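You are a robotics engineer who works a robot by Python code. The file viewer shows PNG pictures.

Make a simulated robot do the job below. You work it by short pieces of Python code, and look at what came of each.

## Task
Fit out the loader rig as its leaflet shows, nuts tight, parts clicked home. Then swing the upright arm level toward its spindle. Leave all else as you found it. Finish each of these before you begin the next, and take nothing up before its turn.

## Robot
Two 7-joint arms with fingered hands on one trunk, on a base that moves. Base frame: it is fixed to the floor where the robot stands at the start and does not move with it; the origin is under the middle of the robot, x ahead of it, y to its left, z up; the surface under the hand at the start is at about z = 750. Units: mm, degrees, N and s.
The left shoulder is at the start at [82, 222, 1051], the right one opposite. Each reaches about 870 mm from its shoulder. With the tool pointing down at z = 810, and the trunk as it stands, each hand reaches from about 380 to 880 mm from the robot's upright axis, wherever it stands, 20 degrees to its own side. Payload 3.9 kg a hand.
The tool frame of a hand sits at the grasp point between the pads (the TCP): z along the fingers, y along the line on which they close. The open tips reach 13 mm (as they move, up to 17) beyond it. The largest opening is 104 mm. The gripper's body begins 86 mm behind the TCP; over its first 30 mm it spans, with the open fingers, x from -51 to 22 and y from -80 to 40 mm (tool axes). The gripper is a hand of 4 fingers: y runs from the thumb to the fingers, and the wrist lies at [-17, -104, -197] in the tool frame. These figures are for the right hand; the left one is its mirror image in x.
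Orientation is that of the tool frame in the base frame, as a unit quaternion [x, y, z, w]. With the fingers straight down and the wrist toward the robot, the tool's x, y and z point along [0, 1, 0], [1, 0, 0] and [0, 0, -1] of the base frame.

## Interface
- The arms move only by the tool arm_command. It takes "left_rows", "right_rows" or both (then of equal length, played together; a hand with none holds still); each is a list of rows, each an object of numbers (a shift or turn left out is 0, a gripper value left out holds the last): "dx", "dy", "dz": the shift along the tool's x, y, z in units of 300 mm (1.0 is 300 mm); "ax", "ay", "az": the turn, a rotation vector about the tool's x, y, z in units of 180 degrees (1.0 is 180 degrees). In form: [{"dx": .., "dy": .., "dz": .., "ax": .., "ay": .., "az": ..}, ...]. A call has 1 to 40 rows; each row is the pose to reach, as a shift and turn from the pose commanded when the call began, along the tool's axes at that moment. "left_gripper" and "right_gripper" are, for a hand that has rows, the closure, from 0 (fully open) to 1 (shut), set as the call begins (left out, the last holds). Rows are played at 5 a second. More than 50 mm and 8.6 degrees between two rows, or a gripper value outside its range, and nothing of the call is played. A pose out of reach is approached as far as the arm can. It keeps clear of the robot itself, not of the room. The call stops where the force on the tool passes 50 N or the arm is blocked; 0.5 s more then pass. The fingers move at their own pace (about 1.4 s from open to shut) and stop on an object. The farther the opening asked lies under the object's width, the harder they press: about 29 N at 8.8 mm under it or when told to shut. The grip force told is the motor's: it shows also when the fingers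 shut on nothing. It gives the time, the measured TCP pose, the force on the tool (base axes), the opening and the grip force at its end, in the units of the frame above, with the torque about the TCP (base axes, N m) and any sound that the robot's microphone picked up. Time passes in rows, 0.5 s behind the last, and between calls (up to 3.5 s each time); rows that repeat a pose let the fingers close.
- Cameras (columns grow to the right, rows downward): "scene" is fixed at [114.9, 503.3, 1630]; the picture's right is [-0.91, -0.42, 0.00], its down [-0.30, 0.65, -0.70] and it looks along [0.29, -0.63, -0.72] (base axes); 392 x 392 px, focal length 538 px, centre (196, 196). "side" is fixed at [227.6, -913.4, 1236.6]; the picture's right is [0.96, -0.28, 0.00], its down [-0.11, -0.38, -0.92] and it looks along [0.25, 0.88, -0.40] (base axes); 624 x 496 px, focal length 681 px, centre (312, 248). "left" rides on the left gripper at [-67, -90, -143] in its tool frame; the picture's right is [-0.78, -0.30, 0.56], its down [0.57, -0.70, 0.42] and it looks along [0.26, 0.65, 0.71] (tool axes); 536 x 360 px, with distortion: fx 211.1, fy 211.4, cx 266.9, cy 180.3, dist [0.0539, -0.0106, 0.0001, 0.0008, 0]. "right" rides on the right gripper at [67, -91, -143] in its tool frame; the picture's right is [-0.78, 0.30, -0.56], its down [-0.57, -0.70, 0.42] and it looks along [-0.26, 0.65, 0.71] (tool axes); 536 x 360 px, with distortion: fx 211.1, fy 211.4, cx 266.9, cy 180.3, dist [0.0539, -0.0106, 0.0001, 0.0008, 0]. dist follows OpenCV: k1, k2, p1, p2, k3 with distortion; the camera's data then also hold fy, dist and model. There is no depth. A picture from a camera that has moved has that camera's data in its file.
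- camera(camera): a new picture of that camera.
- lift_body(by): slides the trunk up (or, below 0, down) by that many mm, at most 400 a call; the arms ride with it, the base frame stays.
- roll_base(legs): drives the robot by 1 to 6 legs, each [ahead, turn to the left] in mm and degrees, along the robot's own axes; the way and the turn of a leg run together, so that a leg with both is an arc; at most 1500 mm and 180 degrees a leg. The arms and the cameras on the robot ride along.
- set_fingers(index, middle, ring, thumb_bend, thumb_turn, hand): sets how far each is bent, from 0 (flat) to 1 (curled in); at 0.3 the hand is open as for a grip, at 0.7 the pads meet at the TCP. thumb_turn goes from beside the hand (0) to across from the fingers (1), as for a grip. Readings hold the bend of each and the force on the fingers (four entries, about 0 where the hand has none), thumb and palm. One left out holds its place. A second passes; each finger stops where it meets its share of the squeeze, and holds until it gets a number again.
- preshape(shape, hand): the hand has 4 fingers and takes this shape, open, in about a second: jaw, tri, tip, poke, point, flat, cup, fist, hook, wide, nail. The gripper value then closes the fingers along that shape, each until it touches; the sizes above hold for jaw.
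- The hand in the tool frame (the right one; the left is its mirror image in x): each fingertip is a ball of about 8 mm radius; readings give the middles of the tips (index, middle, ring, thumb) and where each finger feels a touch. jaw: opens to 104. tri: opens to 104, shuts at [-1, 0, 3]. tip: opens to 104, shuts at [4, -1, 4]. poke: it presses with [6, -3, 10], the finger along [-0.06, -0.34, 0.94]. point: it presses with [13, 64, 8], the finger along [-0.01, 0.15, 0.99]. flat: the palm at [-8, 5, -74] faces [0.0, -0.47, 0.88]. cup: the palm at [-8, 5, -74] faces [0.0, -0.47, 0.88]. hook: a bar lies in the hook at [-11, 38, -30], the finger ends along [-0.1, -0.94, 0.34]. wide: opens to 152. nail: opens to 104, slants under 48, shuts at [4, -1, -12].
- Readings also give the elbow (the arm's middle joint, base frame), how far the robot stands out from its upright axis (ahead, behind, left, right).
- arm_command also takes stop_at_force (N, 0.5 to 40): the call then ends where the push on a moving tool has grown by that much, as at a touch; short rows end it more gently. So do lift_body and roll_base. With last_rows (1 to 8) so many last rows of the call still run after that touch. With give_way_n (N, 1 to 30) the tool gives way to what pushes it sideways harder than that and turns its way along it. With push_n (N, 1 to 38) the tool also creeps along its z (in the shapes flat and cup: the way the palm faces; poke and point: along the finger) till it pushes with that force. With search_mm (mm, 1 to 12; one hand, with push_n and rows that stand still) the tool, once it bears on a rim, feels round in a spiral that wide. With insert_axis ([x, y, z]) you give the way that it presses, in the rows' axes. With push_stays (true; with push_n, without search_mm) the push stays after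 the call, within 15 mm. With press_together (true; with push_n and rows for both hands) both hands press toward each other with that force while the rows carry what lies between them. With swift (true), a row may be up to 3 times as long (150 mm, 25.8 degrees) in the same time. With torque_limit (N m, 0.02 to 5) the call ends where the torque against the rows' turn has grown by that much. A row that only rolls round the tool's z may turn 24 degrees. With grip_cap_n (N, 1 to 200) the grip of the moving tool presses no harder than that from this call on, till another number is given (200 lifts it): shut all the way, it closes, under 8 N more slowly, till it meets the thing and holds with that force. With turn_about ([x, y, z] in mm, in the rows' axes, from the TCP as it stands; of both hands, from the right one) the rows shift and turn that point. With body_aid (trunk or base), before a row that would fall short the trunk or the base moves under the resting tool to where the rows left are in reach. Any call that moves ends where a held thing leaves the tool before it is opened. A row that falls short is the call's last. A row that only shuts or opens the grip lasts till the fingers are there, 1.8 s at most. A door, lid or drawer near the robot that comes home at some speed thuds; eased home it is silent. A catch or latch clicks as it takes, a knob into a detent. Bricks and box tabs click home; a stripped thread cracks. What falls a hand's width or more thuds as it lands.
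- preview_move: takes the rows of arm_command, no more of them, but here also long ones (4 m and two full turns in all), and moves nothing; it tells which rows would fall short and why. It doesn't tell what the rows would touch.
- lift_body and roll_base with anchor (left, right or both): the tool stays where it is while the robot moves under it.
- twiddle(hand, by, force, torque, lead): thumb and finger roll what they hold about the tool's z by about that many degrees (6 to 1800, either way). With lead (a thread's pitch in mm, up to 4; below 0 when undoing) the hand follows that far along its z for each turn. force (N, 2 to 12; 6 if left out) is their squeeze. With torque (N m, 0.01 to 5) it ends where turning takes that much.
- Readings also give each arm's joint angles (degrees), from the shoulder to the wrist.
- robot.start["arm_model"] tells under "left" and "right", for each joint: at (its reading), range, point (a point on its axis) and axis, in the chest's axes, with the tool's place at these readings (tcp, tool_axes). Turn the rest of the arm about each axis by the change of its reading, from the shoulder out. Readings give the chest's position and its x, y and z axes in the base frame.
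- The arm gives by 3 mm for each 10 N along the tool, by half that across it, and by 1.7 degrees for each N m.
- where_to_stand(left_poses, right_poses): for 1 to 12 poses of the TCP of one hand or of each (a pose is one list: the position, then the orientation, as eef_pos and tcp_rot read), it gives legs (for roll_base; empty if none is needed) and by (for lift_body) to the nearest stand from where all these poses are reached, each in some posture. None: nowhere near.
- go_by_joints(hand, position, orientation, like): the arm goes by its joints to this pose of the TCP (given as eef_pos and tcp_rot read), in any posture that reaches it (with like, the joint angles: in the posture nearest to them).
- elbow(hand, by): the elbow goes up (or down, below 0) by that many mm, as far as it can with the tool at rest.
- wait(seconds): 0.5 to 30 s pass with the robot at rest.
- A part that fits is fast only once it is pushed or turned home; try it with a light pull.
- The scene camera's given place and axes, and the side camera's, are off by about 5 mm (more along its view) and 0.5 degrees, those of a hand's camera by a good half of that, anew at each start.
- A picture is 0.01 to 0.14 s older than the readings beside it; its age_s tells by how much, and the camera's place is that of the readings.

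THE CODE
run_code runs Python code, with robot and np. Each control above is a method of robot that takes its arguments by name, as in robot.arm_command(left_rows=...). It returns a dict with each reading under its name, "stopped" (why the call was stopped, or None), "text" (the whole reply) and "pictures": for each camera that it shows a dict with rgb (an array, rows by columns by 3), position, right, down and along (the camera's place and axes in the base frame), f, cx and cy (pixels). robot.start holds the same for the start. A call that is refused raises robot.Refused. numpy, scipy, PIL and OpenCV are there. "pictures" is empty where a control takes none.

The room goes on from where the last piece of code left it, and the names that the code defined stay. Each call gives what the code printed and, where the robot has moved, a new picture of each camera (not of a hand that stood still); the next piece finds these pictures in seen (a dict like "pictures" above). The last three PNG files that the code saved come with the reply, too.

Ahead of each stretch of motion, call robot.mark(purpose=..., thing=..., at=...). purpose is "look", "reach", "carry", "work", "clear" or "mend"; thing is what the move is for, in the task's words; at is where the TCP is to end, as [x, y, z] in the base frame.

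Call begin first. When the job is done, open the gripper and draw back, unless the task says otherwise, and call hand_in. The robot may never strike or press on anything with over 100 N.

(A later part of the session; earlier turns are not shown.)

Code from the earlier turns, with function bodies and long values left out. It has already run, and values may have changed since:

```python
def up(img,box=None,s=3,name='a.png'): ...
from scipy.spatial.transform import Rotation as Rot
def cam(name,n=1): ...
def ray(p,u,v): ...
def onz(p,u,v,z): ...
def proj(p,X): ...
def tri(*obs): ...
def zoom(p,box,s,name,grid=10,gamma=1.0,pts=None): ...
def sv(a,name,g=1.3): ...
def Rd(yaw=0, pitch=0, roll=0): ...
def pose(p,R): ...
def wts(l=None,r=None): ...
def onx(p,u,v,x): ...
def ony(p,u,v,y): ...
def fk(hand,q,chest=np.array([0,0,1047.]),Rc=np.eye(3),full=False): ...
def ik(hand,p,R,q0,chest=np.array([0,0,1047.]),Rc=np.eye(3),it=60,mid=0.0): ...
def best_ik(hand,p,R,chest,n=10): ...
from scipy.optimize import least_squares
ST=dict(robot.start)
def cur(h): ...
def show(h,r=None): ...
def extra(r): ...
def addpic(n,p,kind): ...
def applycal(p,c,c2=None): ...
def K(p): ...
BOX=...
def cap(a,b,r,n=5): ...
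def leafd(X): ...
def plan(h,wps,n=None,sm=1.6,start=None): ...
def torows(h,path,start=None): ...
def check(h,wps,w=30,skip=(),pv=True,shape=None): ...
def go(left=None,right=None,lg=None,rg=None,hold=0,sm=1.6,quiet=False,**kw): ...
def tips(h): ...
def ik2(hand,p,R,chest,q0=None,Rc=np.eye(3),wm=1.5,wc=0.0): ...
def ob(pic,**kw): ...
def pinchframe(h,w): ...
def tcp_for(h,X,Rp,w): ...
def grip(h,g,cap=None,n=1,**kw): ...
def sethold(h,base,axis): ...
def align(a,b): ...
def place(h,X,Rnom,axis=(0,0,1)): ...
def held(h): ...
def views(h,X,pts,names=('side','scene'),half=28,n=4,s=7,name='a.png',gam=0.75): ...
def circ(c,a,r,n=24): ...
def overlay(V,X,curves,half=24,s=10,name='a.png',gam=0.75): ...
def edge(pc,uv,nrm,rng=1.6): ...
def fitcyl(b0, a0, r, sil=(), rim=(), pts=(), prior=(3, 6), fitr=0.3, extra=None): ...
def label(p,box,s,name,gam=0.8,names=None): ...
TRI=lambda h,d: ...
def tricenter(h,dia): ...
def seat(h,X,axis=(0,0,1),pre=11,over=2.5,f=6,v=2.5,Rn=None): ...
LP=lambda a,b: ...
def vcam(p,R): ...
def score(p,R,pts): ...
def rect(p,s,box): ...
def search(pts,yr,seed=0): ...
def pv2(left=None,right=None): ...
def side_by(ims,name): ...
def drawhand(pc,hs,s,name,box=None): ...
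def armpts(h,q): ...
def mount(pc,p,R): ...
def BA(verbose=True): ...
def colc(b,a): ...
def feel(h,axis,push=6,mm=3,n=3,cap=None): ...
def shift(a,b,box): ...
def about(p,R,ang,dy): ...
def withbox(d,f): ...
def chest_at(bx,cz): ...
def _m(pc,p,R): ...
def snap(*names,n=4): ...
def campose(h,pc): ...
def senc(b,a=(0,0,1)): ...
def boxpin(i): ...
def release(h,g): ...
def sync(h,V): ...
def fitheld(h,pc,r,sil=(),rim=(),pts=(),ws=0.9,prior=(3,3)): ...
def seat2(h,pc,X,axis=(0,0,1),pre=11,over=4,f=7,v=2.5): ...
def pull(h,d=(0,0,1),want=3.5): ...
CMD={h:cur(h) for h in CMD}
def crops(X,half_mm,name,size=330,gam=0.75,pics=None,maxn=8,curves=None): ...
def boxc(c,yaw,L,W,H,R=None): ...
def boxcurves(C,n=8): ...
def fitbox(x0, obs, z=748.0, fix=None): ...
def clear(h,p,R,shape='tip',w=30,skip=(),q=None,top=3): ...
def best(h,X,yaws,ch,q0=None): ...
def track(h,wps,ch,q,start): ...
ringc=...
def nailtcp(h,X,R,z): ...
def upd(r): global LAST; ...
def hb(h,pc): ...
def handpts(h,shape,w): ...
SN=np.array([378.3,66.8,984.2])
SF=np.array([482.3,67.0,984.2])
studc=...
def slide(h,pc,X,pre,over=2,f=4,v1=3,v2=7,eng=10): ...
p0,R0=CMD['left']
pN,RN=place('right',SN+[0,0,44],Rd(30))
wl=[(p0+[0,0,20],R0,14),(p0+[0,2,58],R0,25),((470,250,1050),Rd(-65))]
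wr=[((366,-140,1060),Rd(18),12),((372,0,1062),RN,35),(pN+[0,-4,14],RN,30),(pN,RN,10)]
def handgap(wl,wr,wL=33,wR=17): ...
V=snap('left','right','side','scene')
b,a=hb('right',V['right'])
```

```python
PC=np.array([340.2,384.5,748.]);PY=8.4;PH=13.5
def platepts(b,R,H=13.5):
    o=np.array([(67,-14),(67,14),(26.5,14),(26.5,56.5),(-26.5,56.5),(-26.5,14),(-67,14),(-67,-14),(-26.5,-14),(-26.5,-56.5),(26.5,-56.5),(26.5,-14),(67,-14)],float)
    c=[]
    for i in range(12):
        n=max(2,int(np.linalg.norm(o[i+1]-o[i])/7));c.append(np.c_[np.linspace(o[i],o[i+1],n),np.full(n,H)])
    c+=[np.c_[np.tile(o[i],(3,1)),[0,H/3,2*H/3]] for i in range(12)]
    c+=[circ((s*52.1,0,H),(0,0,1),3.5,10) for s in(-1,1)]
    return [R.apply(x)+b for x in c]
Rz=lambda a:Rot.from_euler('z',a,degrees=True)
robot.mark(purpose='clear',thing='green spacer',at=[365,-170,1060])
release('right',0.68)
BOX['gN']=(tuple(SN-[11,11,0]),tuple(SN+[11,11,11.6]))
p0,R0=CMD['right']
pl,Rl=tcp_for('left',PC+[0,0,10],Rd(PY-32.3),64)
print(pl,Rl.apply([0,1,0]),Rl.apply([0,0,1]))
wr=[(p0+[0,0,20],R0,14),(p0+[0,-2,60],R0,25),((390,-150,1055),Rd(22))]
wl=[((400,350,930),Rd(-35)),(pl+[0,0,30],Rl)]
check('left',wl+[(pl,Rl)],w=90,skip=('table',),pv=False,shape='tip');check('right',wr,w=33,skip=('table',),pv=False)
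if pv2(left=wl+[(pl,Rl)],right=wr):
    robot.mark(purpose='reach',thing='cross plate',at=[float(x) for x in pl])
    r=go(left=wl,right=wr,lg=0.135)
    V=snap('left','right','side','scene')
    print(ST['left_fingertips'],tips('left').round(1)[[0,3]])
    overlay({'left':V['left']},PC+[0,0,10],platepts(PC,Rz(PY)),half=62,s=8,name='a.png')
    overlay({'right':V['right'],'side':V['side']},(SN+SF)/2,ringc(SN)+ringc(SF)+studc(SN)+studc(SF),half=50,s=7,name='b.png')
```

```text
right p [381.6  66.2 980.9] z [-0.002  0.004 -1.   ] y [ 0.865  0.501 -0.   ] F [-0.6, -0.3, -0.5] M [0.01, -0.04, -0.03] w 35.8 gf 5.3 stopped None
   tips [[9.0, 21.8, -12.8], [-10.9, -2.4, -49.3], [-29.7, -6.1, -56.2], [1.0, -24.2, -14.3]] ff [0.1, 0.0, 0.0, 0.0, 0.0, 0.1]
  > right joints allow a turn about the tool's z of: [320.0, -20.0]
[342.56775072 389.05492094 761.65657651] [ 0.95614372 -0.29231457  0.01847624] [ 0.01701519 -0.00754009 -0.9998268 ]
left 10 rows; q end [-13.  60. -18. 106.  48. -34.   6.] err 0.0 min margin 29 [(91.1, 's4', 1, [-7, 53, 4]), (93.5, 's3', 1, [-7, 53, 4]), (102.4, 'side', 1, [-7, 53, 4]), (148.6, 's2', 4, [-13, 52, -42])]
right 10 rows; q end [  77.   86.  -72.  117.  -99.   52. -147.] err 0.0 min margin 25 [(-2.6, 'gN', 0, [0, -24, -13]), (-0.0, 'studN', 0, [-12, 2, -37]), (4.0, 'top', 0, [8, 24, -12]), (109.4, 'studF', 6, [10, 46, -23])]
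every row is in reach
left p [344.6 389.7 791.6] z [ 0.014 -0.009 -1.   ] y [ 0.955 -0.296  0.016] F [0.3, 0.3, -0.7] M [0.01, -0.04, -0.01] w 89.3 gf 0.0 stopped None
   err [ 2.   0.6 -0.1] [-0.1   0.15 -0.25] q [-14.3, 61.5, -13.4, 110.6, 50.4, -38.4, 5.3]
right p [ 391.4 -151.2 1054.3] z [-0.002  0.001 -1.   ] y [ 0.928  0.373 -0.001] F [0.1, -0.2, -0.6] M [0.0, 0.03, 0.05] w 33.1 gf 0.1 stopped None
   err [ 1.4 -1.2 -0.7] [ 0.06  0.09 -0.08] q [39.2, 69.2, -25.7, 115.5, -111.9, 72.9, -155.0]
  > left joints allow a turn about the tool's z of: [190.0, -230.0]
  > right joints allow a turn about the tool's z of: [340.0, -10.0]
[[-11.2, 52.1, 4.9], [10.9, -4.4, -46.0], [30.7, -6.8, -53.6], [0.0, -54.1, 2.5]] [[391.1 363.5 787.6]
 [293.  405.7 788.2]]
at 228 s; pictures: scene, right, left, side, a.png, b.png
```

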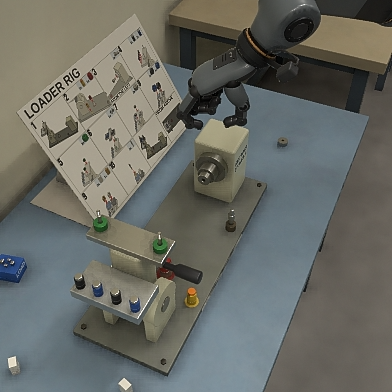

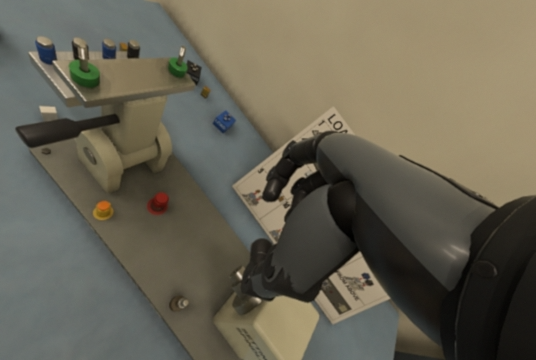

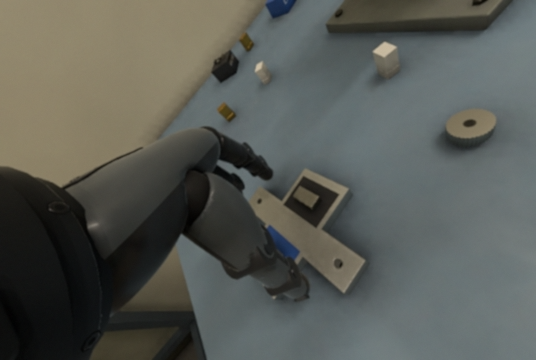

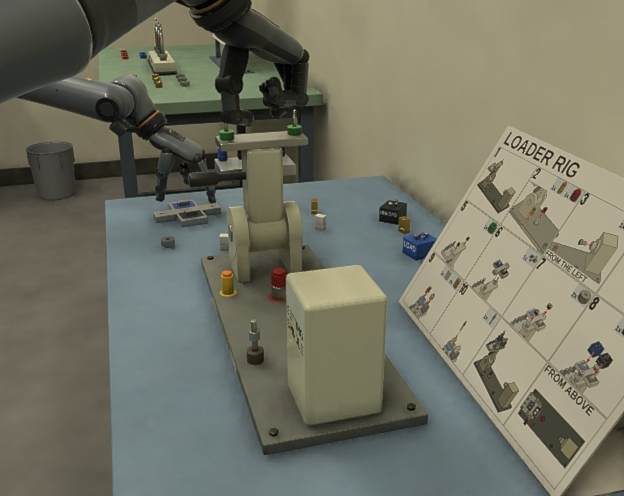

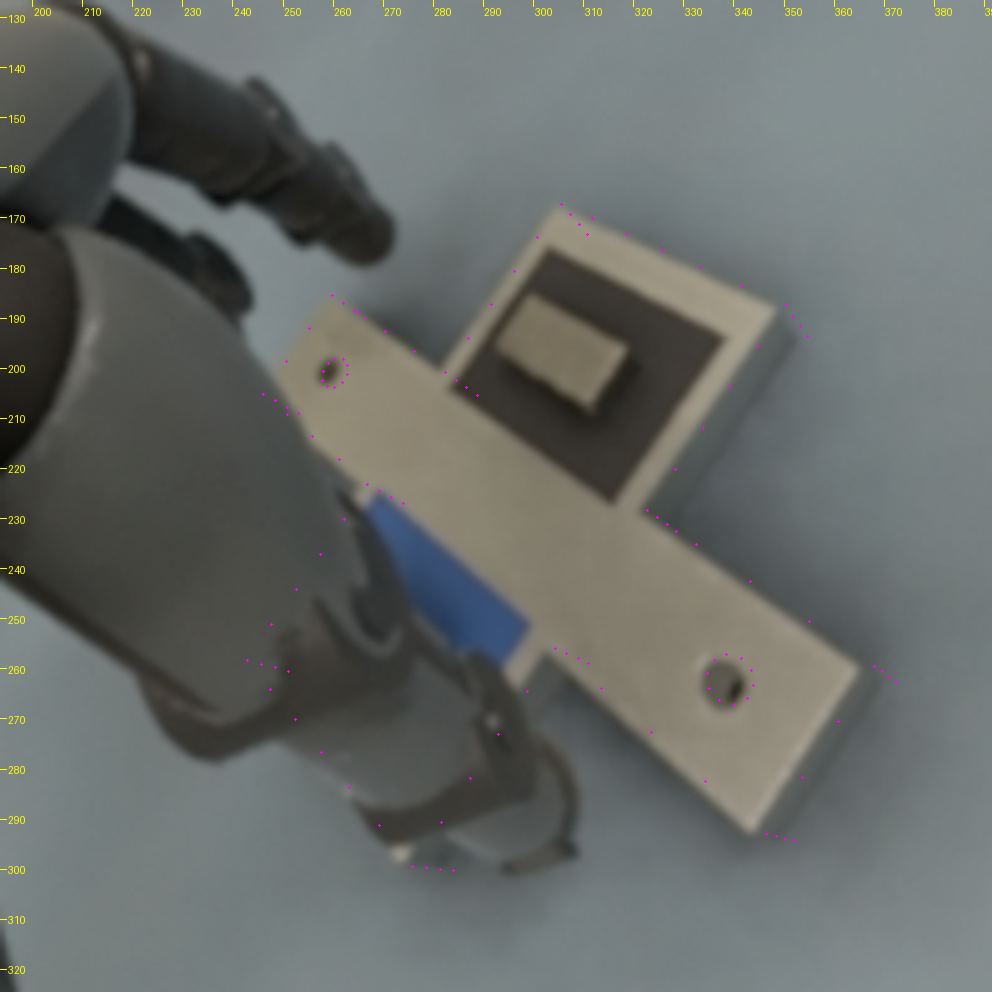

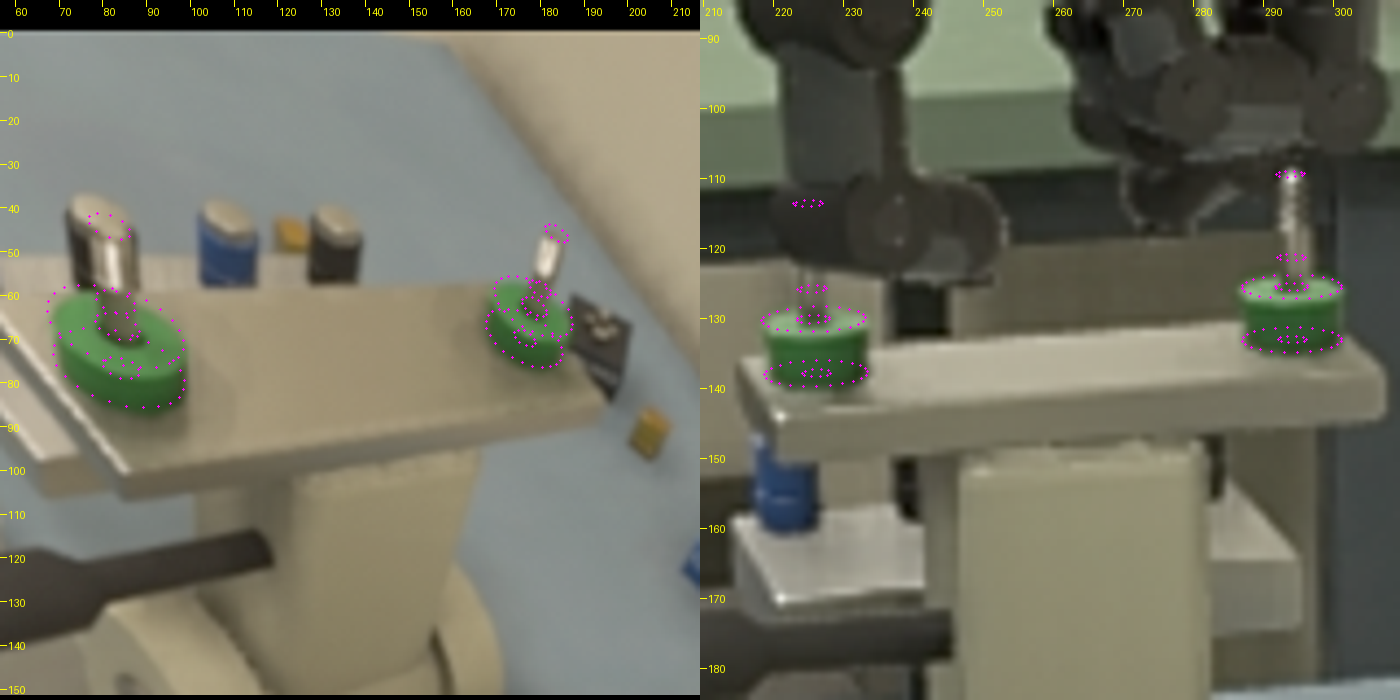

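```python
addpic('L17',V['left'],'left');addpic('R11',V['right'],'right')
k=K(V['left'])
uv=[(259.3,200.5),(338.2,263.0),(304.7,167.5),(348.8,188.2),(321.2,228.2),(281.3,200.6),(302,257),(365.3,260),(344,292.7),(258.7,185.8)]
for z in(761.5,760.5):
    Xs=np.array([onz(k,u,v,z) for u,v in uv]);c=(Xs[0]+Xs[1])/2;d=Xs[0]-Xs[1];yw=np.degrees(np.arctan2(d[1],d[0]));print(c.round(1),round(yw,1),np.linalg.norm(d).round(1))
    print(Rz(-yw).apply(Xs-c)[:,:2].round(1).tolist())
print(campose('left',V['left'])[0],cur('left')[0],CMD['left'][0])
```

```text
[341.1 385.3 761.5] 8.0 105.7
[[52.8, -0.0], [-52.8, -0.0], [26.6, -56.5], [-26.3, -56.3], [-26.2, -14.3], [26.8, -14.1], [-26.4, 15.1], [-66.7, -13.7], [-66.7, 13.8], [67.4, -13.1]]
[341.8 385.5 760.5] 8.0 106.3
[[53.2, 0.0], [-53.2, 0.0], [26.7, -56.8], [-26.4, -56.6], [-26.3, -14.4], [27.0, -14.1], [-26.5, 15.2], [-67.0, -13.8], [-67.1, 13.9], [67.8, -13.2]]
[343.87825765 390.89247981 790.83068823] [344.6 389.7 791.6] [343.38065043 389.31295256 791.63394591]
at 228 s; pictures: none, as the robot has not moved
```

```python
PC=np.array([340.6,385.1,748.]);PY=8.1
sync('left',V)
pl,Rl=tcp_for('left',PC+[0,0,14],Rd(PY-32.5),64)
r=go(left=[(pl+[0,0,8],Rl,12),(pl,Rl,6)],sm=1.0)
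print(tips('left').round(1)[[0,3]],ST['left_touch'],ST['left_finger forces'])
if abs(ST['left_force'][2])<4:
    r=upd(robot.arm_command(left_rows=[dict(dx=0.0)]*3,push_n=2));show('left');print(tips('left').round(1)[[0,3]],ST['left_touch'])
    r=upd(robot.arm_command(left_rows=[dict(dx=0.0)]*7,left_gripper=1.0,grip_cap_n=14,push_n=2));extra(r)
    CMD['left']=cur('left');show('left');print(ST['left_fingertips'],tips('left').round(1)[[0,3]],ST['left_touch'],ST['left_finger forces'])
V=snap('left','side')
overlay({'left':V['left']},PC+[0,0,10],platepts(PC,Rz(PY)),half=62,s=8,name='a.png')
```

```text
left p [343.7 388.8 765.2] z [ 0.016 -0.008 -1.   ] y [ 0.954 -0.301  0.018] F [-0.1, -0.8, -0.6] M [0.02, -0.02, 0.01] w 89.3 gf 0.0 stopped None
   err [ 0.7 -0.8 -0.5] [-0.03  0.06  0.  ] q [-13.0, 59.0, -16.1, 107.0, 49.2, -36.0, 3.3]
  > left joints allow a turn about the tool's z of: [190.0, -220.0]
[[390.1 362.4 761.3]
 [292.2 405.  761.7]] None [0.0, 0.1, 0.0, 0.1, 0.1, 0.1]
left p [343.2 389.  762.7] z [ 0.018 -0.007 -1.   ] y [ 0.953 -0.302  0.019] F [0.2, -0.2, 0.5] M [0.0, -0.02, 0.02] w 89.3 gf 0.1 stopped None
[[389.6 362.6 758.8]
 [291.7 405.3 759.2]] None
  > left joints allow a turn about the tool's z of: [190.0, -220.0]
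left p [341.7 389.7 764.7] z [ 0.02  -0.007 -1.   ] y [ 0.954 -0.299  0.022] F [-0.9, 0.9, 3.1] M [-0.11, -0.17, 0.07] w 62.4 gf 14.5 stopped None
[[-10.0, 34.4, -3.5], [10.6, -2.5, -56.8], [30.0, -5.1, -63.3], [1.2, -37.0, -1.0]] [[371.5 369.9 769. ]
 [306.7 401.9 764.9]] [[-9.7, 33.6, 3.2], None, None, [1.2, -32.8, -0.5]] [14.7, 0.1, 0.0, 0.0, 12.7, 0.1]
at 233 s; pictures: scene, left, side, a.png
```

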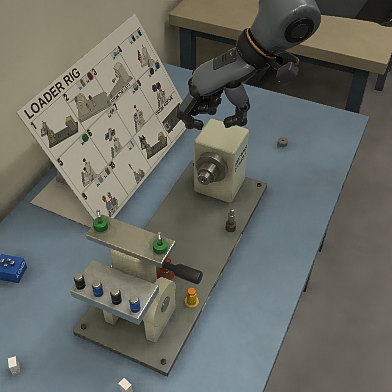

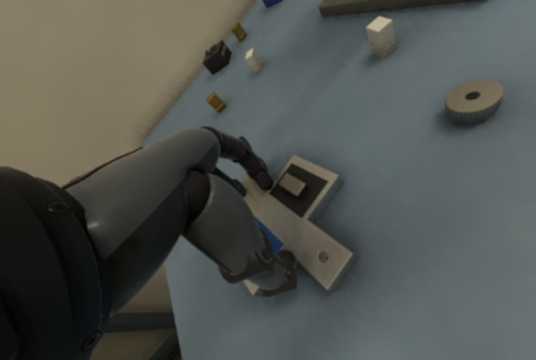

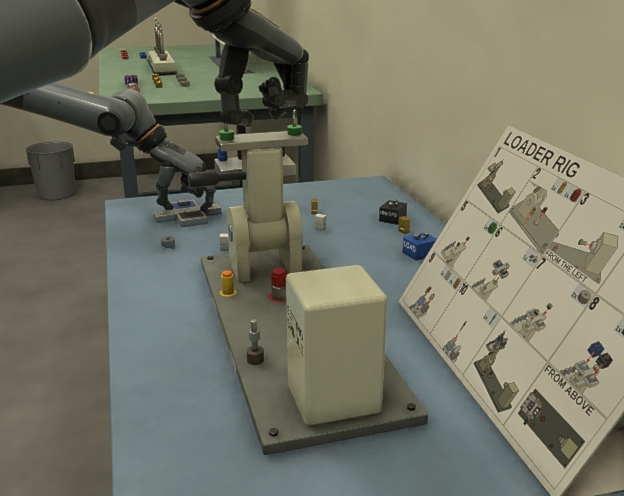

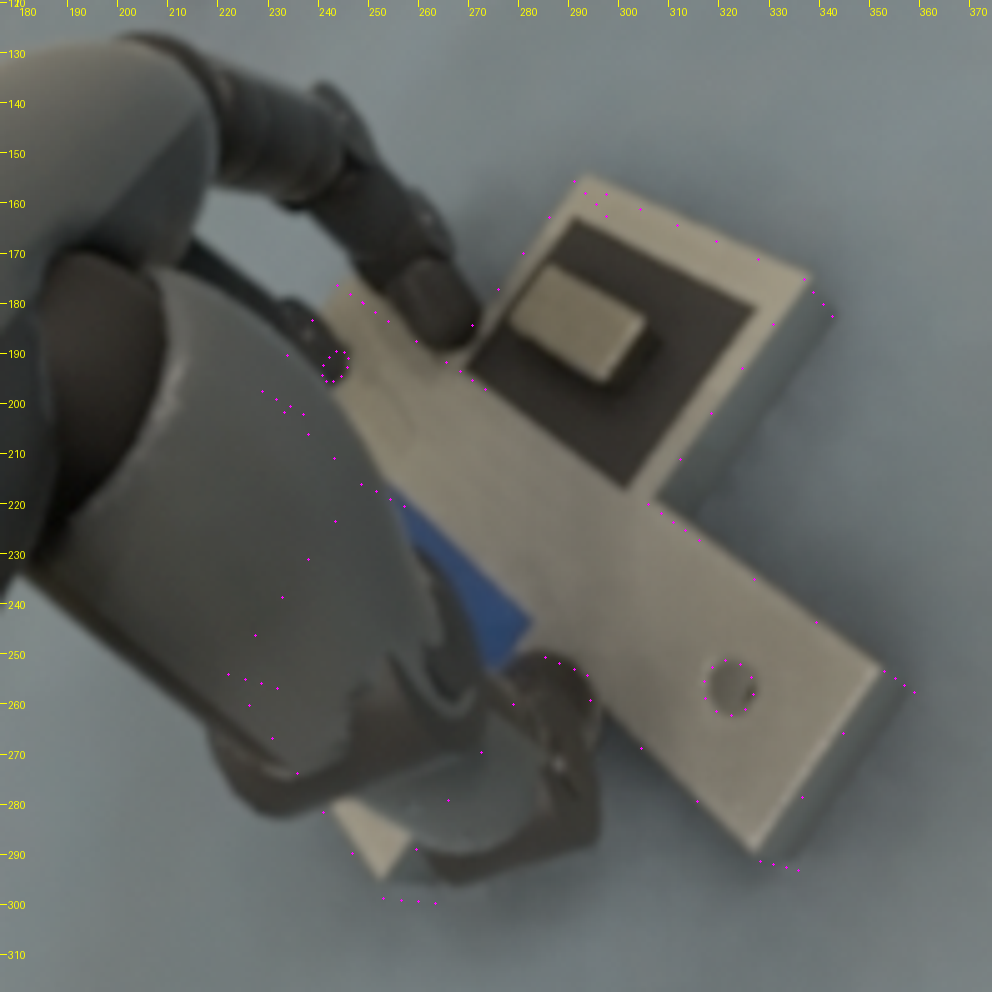

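```python
robot.mark(purpose='mend',thing='cross plate',at=[343,389,762.7])
r=upd(robot.preshape(shape='tip',hand='left'));show('left');print(ST['left_fingertips'],tips('left').round(1)[[0,3]],ST['left_touch'],ST['left_finger forces'])
V=snap('left');sync('left',V)
pl,Rl=tcp_for('left',PC+[0,0,11.5],Rd(PY-32.5),64)
r=go(left=[(pl,Rl,4)],lg=0.2,sm=0.5,hold=1)
print(ST['left_fingertips'],tips('left').round(1)[[0,3]],ST['left_touch'],ST['left_finger forces'])
V=snap('left')
overlay({'left':V['left']},PC+[0,0,10],platepts(PC,Rz(PY)),half=62,s=8,name='a.png')
```

```text
left p [343.5 389.8 763.3] z [ 0.016 -0.008 -1.   ] y [ 0.953 -0.302  0.018] F [-0.2, -0.2, -1.3] M [-0.03, 0.01, -0.03] w 99.5 gf 0.0 stopped None
[[-12.4, 57.4, 3.0], [11.3, -4.5, -46.2], [29.7, -5.5, -56.3], [-0.7, -59.7, 1.0]] [[394.5 360.6 761.3]
 [286.4 407.1 761.2]] None [0.0, 0.0, 0.0, 0.0, 0.0, 0.0]
left p [342.6 390.4 764. ] z [ 0.018 -0.007 -1.   ] y [ 0.954 -0.301  0.019] F [-0.2, 0.1, -1.2] M [-0.01, 0.02, 0.02] w 85.8 gf 0.0 stopped None
   err [-0.4  0.8  0.8] [ 0.04 -0.03  0.  ] q [-13.1, 59.0, -16.1, 107.0, 49.0, -35.9, 3.3]
  > left joints allow a turn about the tool's z of: [190.0, -220.0]
[[-10.9, 48.8, 4.7], [11.3, -4.5, -46.2], [29.3, -6.5, -54.3], [0.0, -50.0, 3.3]] [[385.9 365.3 760.2]
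 [295.  405.4 759.8]] None [0.0, 0.0, 0.0, 0.1, 0.0, 0.0]
at 234 s; pictures: scene, left, side, a.png
```

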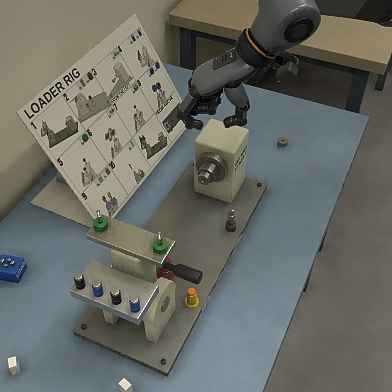

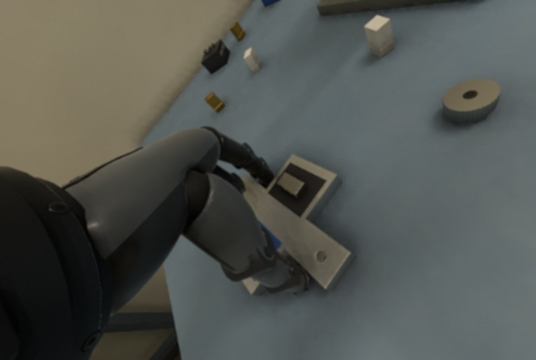

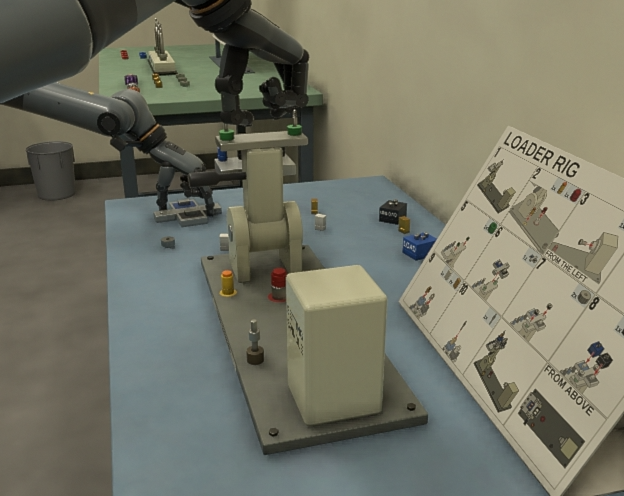

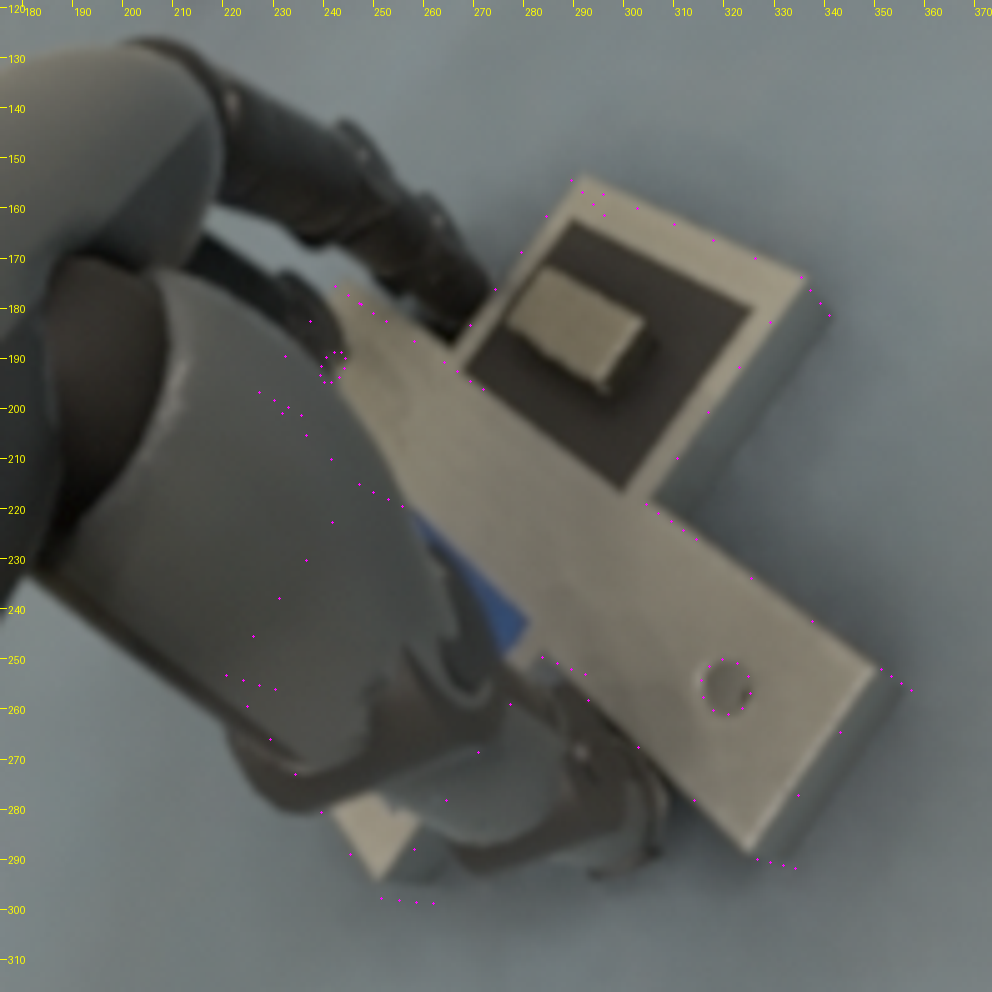

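```python
sync('left',V)
pl,Rl=tcp_for('left',PC+[0,-0.5,9.3],Rd(PY+0.7-32.5),64)
r=go(left=[(pl,Rl,4)],sm=0.5,quiet=True);show('left');print(tips('left').round(1)[[0,3]],ST['left_touch'],ST['left_finger forces'])
CMD['left']=(pl,Rl)
r=grip('left',1.0,14,n=6)
print(tips('left').round(1)[[0,3]],ST['left_touch'])
V=snap('left')
overlay({'left':V['left']},PC+[0,0,10],platepts(PC,Rz(PY)),half=62,s=8,name='a.png')
```

```text
> left joints allow a turn about the tool's z of: [190.0, -220.0]
left p [341.9 388.  761. ] z [ 0.018 -0.007 -1.   ] y [ 0.956 -0.294  0.019] F [0.3, -0.8, 1.6] M [0.04, 0.06, 0.0] w 86.9 gf 0.1 stopped None
[[385.4 363.2 757.2]
 [292.7 403.5 757.5]] [None, None, None, [-1.0, -54.2, 10.3]] [0.0, 0.1, 0.1, 0.1, 1.3, 0.1]
left p [342.7 389.3 763.5] z [ 0.012 -0.006 -1.   ] y [ 0.955 -0.295  0.013] F [-0.9, 1.4, 4.2] M [0.07, 0.21, -0.02] w 65.5 gf 0.1 stopped None
   tips [[-10.2, 40.5, 4.0], [11.3, -3.8, -45.0], [29.9, -7.3, -53.2], [1.0, -41.3, 3.2]] ff [0.6, 0.1, 0.0, 0.0, 5.0, 0.1]
  > left joints allow a turn about the tool's z of: [190.0, -220.0]
[[378.4 367.6 760.1]
 [303.6 402.4 759.8]] [[-10.5, 33.9, 4.5], None, None, [-3.9, -45.6, 9.8]]
at 237 s; pictures: scene, left, side, a.png
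```

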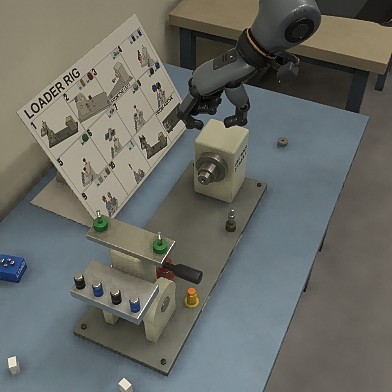

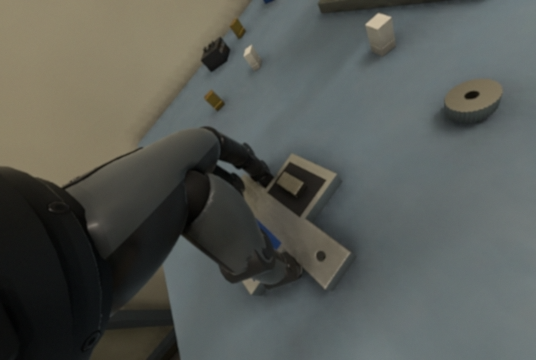

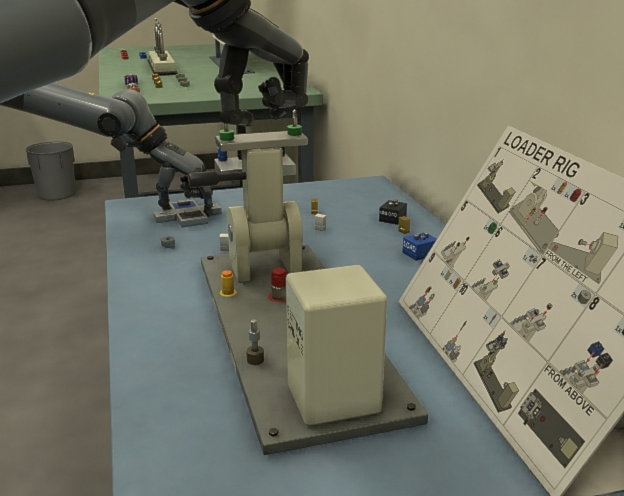

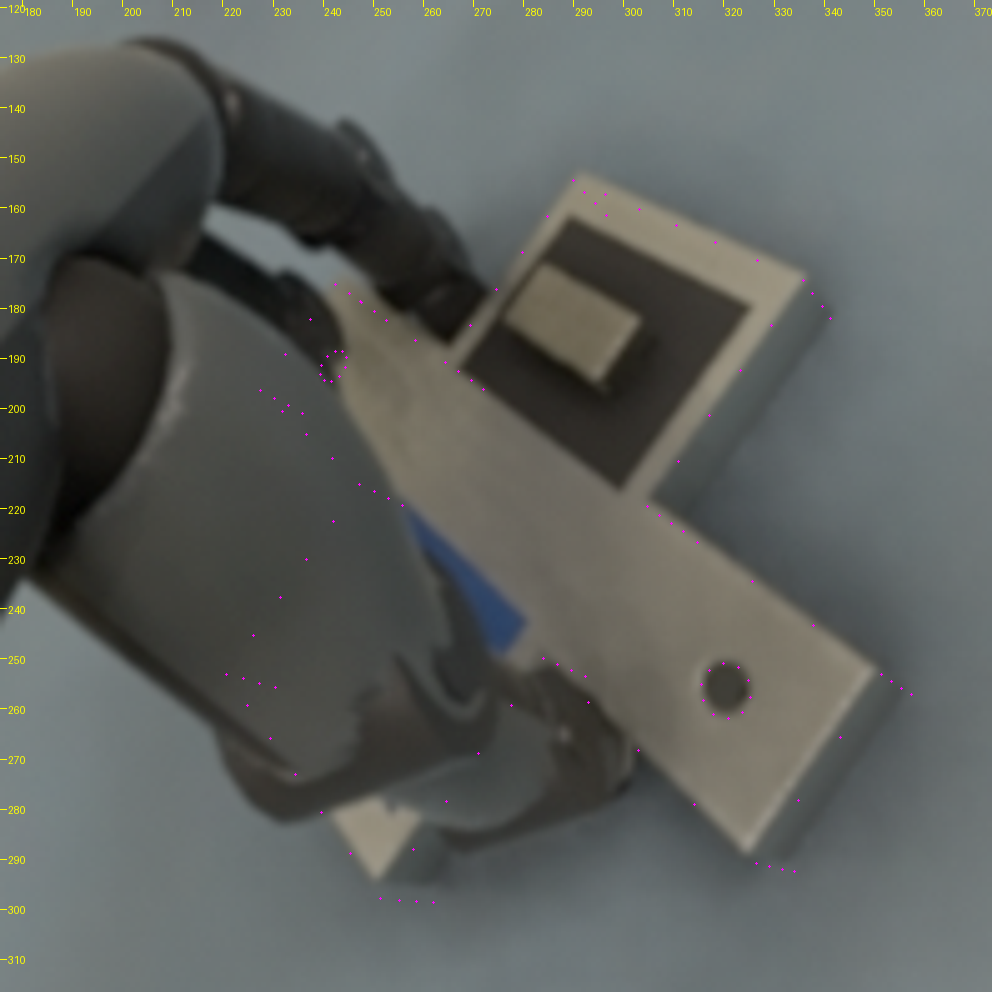

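```python
r=upd(robot.wait(seconds=0.5));show('left');print(ST['left_fingertips'],tips('left').round(1)[[0,3]],ST['left_touch'],ST['left_finger forces'])
V=snap('left')
overlay({'left':V['left']},PC+[0,0,10],platepts(PC,Rz(PY)),half=62,s=8,name='a.png')
```

```text
left p [342.8 389.2 763.5] z [ 0.013 -0.008 -1.   ] y [ 0.956 -0.292  0.015] F [-0.6, 0.0, 4.4] M [0.08, 0.16, -0.02] w 65.5 gf 0.8 stopped None
[[-10.2, 40.5, 4.0], [11.3, -3.8, -45.0], [29.9, -7.3, -53.2], [1.0, -41.3, 3.2]] [[378.6 367.6 760.1]
 [303.6 402.2 759.7]] [[-10.4, 33.3, 4.3], None, None, [-3.8, -45.2, 10.4]] [0.7, 0.0, 0.0, 0.1, 4.8, 0.1]
at 238 s; pictures: scene, side, a.png
```

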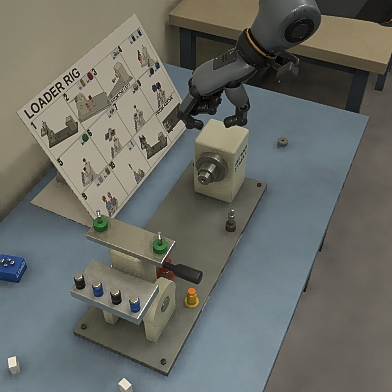

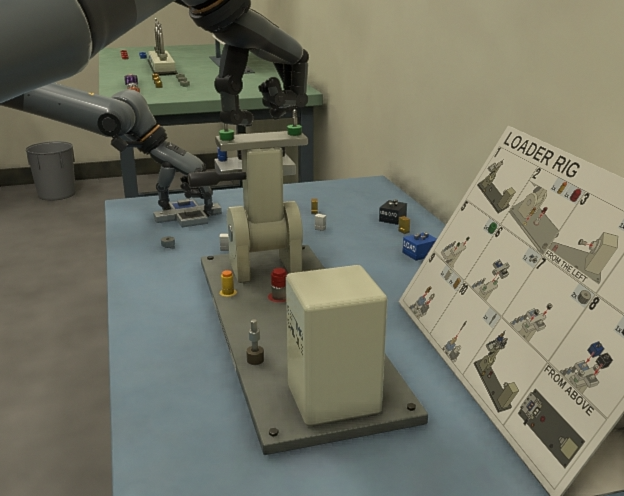

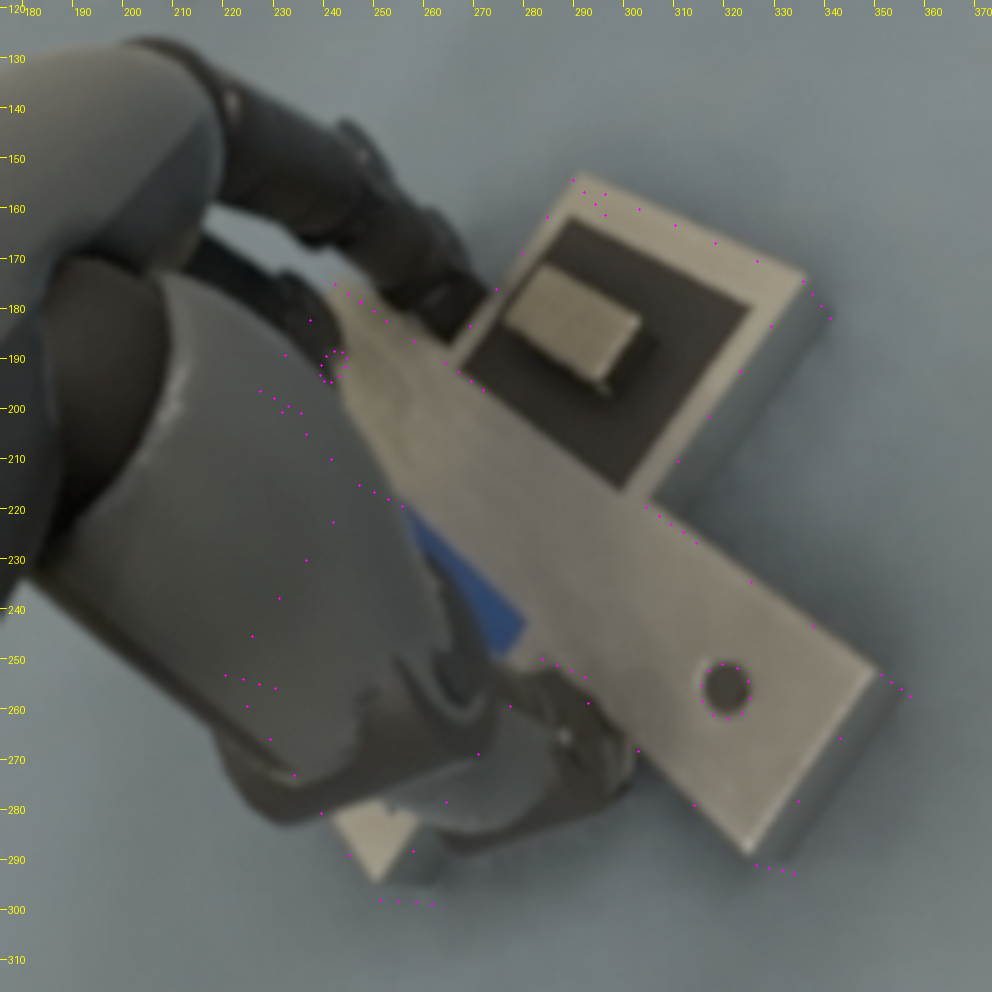

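```python
r=go(left=[(pl+[0,0,2.3],Rl,4)],sm=0.5,hold=3,lg=1.0,grip_cap_n=15,quiet=True);show('left');print(ST['left_fingertips'],tips('left').round(1)[[0,3]],ST['left_touch'],ST['left_finger forces'])
V=snap('left')
overlay({'left':V['left']},PC+[0,0,10],platepts(PC,Rz(PY)),half=62,s=8,name='a.png')
```

```text
> left joints allow a turn about the tool's z of: [190.0, -220.0]
left p [342.7 388.9 763.8] z [ 0.012 -0.006 -1.   ] y [ 0.957 -0.291  0.013] F [-0.7, -0.4, 0.0] M [0.05, 0.13, 0.04] w 58.8 gf 14.8 stopped None
[[-9.5, 35.4, 3.7], [10.4, -2.9, -56.4], [30.3, -5.9, -63.2], [0.8, -39.4, 2.8]] [[373.8 369.5 760.6]
 [305.3 401.1 760.5]] [[-10.0, 31.1, 4.3], None, None, [1.4, -35.1, 3.8]] [14.6, 0.0, 0.0, 0.1, 17.3, 0.0]
at 239 s; pictures: scene, left, side, a.png
```

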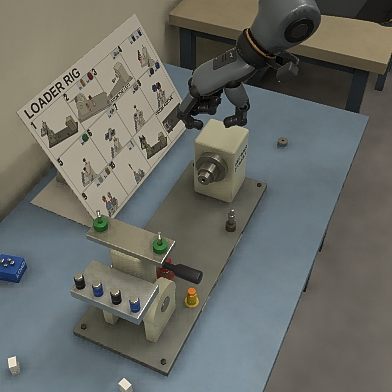

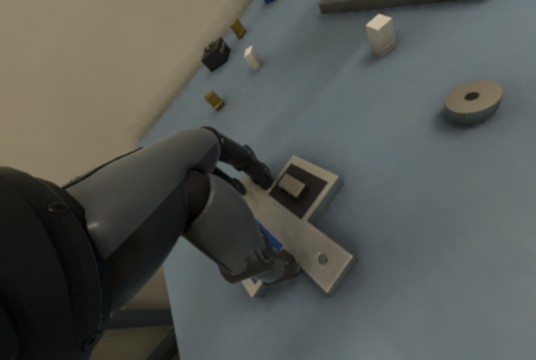

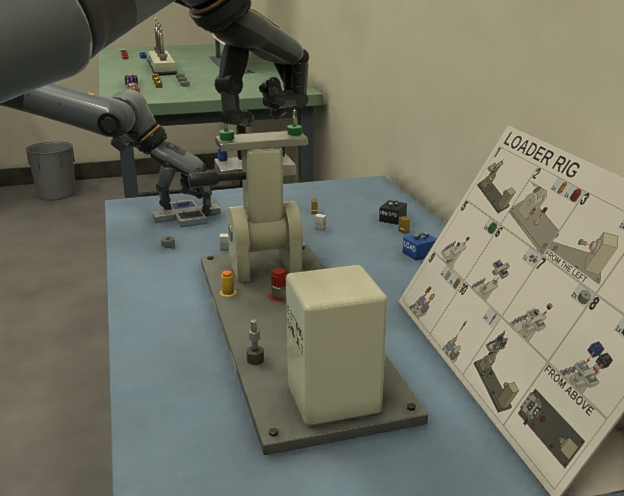

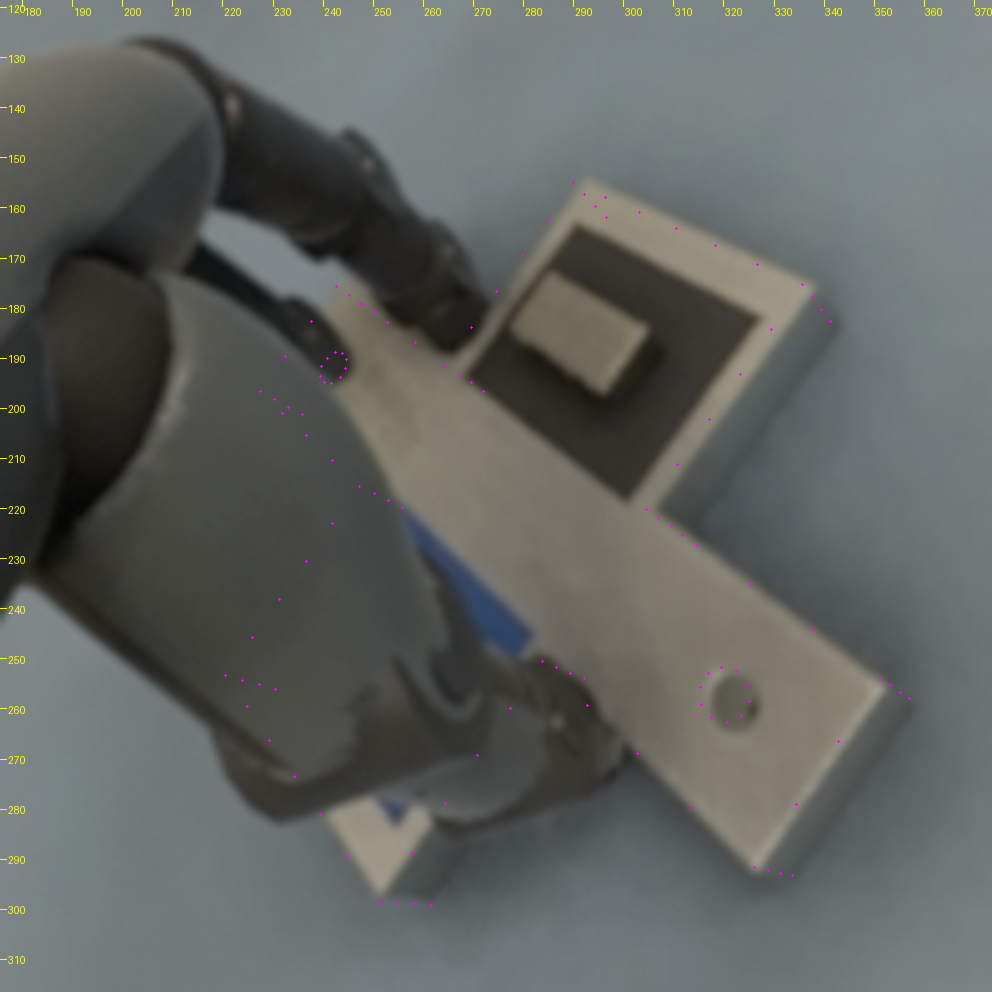

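```python
PM={'hN':(-52.4,0,13.5),'hF':(52.4,0,13.5),'kF':(26.4,-56.5,13.5),'kN':(-26.4,-56.5,13.5),'iN':(-26.4,-13.9,13.5),'eR':(-66.8,-13.9,13.5),'eL':(-66.8,13.9,13.5),'bN':(-26.4,56.5,13.5),'bF':(26.4,56.5,13.5),'fR':(66.8,-13.9,13.5),'fL':(66.8,13.9,13.5),'iF':(26.4,-13.9,13.5)}
def fitpose(b0,R0,obs,M=PM,pr=(3,3)):
    def F(x):
        b=b0+x[:3];R=Rot.from_rotvec(np.radians(x[3:]))*R0
        return np.r_[np.concatenate([(proj(K(p),b+R.apply(M[n] if isinstance(n,str) else n))-uv)/0.4 for p,n,uv in obs]),x[:3]/pr[0],x[3:]/pr[1]]
    s=least_squares(F,np.zeros(6),loss='soft_l1',f_scale=1.5);x=s.x;b=b0+x[:3];R=Rot.from_rotvec(np.radians(x[3:]))*R0
    print('b',b.round(1),'rpy',R.as_euler('xyz',degrees=True).round(2),'sd',np.sqrt(np.diag(np.linalg.inv(s.jac.T@s.jac))).round(1),'res',(s.fun[:-6]*0.4).round(1));return b,R
pc=V['left']
obsP=[('hN',(322.2,258.6)),('kF',(292.7,153.7)),('kN',(338.7,175.8)),('iN',(306.6,220.3)),('eR',(352.5,255.8)),('eL',(326.5,292.3)),('bN',(251.5,297))]
b,R=fitpose(PC,Rz(PY),[(pc,n,uv) for n,uv in obsP],pr=(3,0.5))
p,Rt=campose('left',pc);HP=dict(b=Rt.inv().apply(b-p),R=Rt.inv()*R);print(HP['b'])
robot.mark(purpose='carry',thing='cross plate',at=[433,70,1012])
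r=go(left=[(CMD['left'][0]+[0,0,22],CMD['left'][1],8)],sm=0.6,hold=1)
print(ST['left_fingertips'],ST['left_touch'],ST['left_finger forces'])
V=snap('left','side')
def hp(h,pc):
    p,Rt=campose(h,pc);return p+Rt.apply(HP['b']),Rt*HP['R']
b,R=hp('left',V['left'])
overlay({'left':V['left']},b+[0,0,10],platepts(b,R),half=62,s=8,name='a.png')
overlay({'side':V['side']},b+[0,0,10],platepts(b,R),half=45,s=10,name='b.png')
```

```text
b [339.9 383.6 748. ] rpy [-0.   -0.28  6.73] sd [0.3 0.2 0.4 0.3 0.4 0.2] res [-0.4 -0.4  0.1  0.3  0.1 -0.2 -0.4  0.1  0.1 -0.1  0.3  0.2  0.1  0. ]
[-5.24116375 -1.2622351  15.06694075]
left p [342.7 388.7 785.5] z [ 0.015 -0.006 -1.   ] y [ 0.957 -0.291  0.016] F [0.2, 0.1, -3.1] M [0.03, -0.01, -0.02] w 58.8 gf 15.2 stopped None
   err [-0.2 -0.4  0. ] [ 0.03  0.01 -0.07] q [-14.4, 60.7, -13.8, 110.3, 49.1, -38.0, 5.6]
  > left joints allow a turn about the tool's z of: [190.0, -220.0]
[[-9.5, 35.4, 3.7], [11.1, -1.2, -56.8], [30.0, -3.5, -63.8], [2.1, -38.6, 3.5]] [[-9.7, 30.6, 4.4], None, None, [0.7, -33.3, 1.9]] [15.1, 0.0, 0.0, 0.0, 15.5, 0.0]
at 240 s; pictures: scene, left, side, a.png, b.png
```

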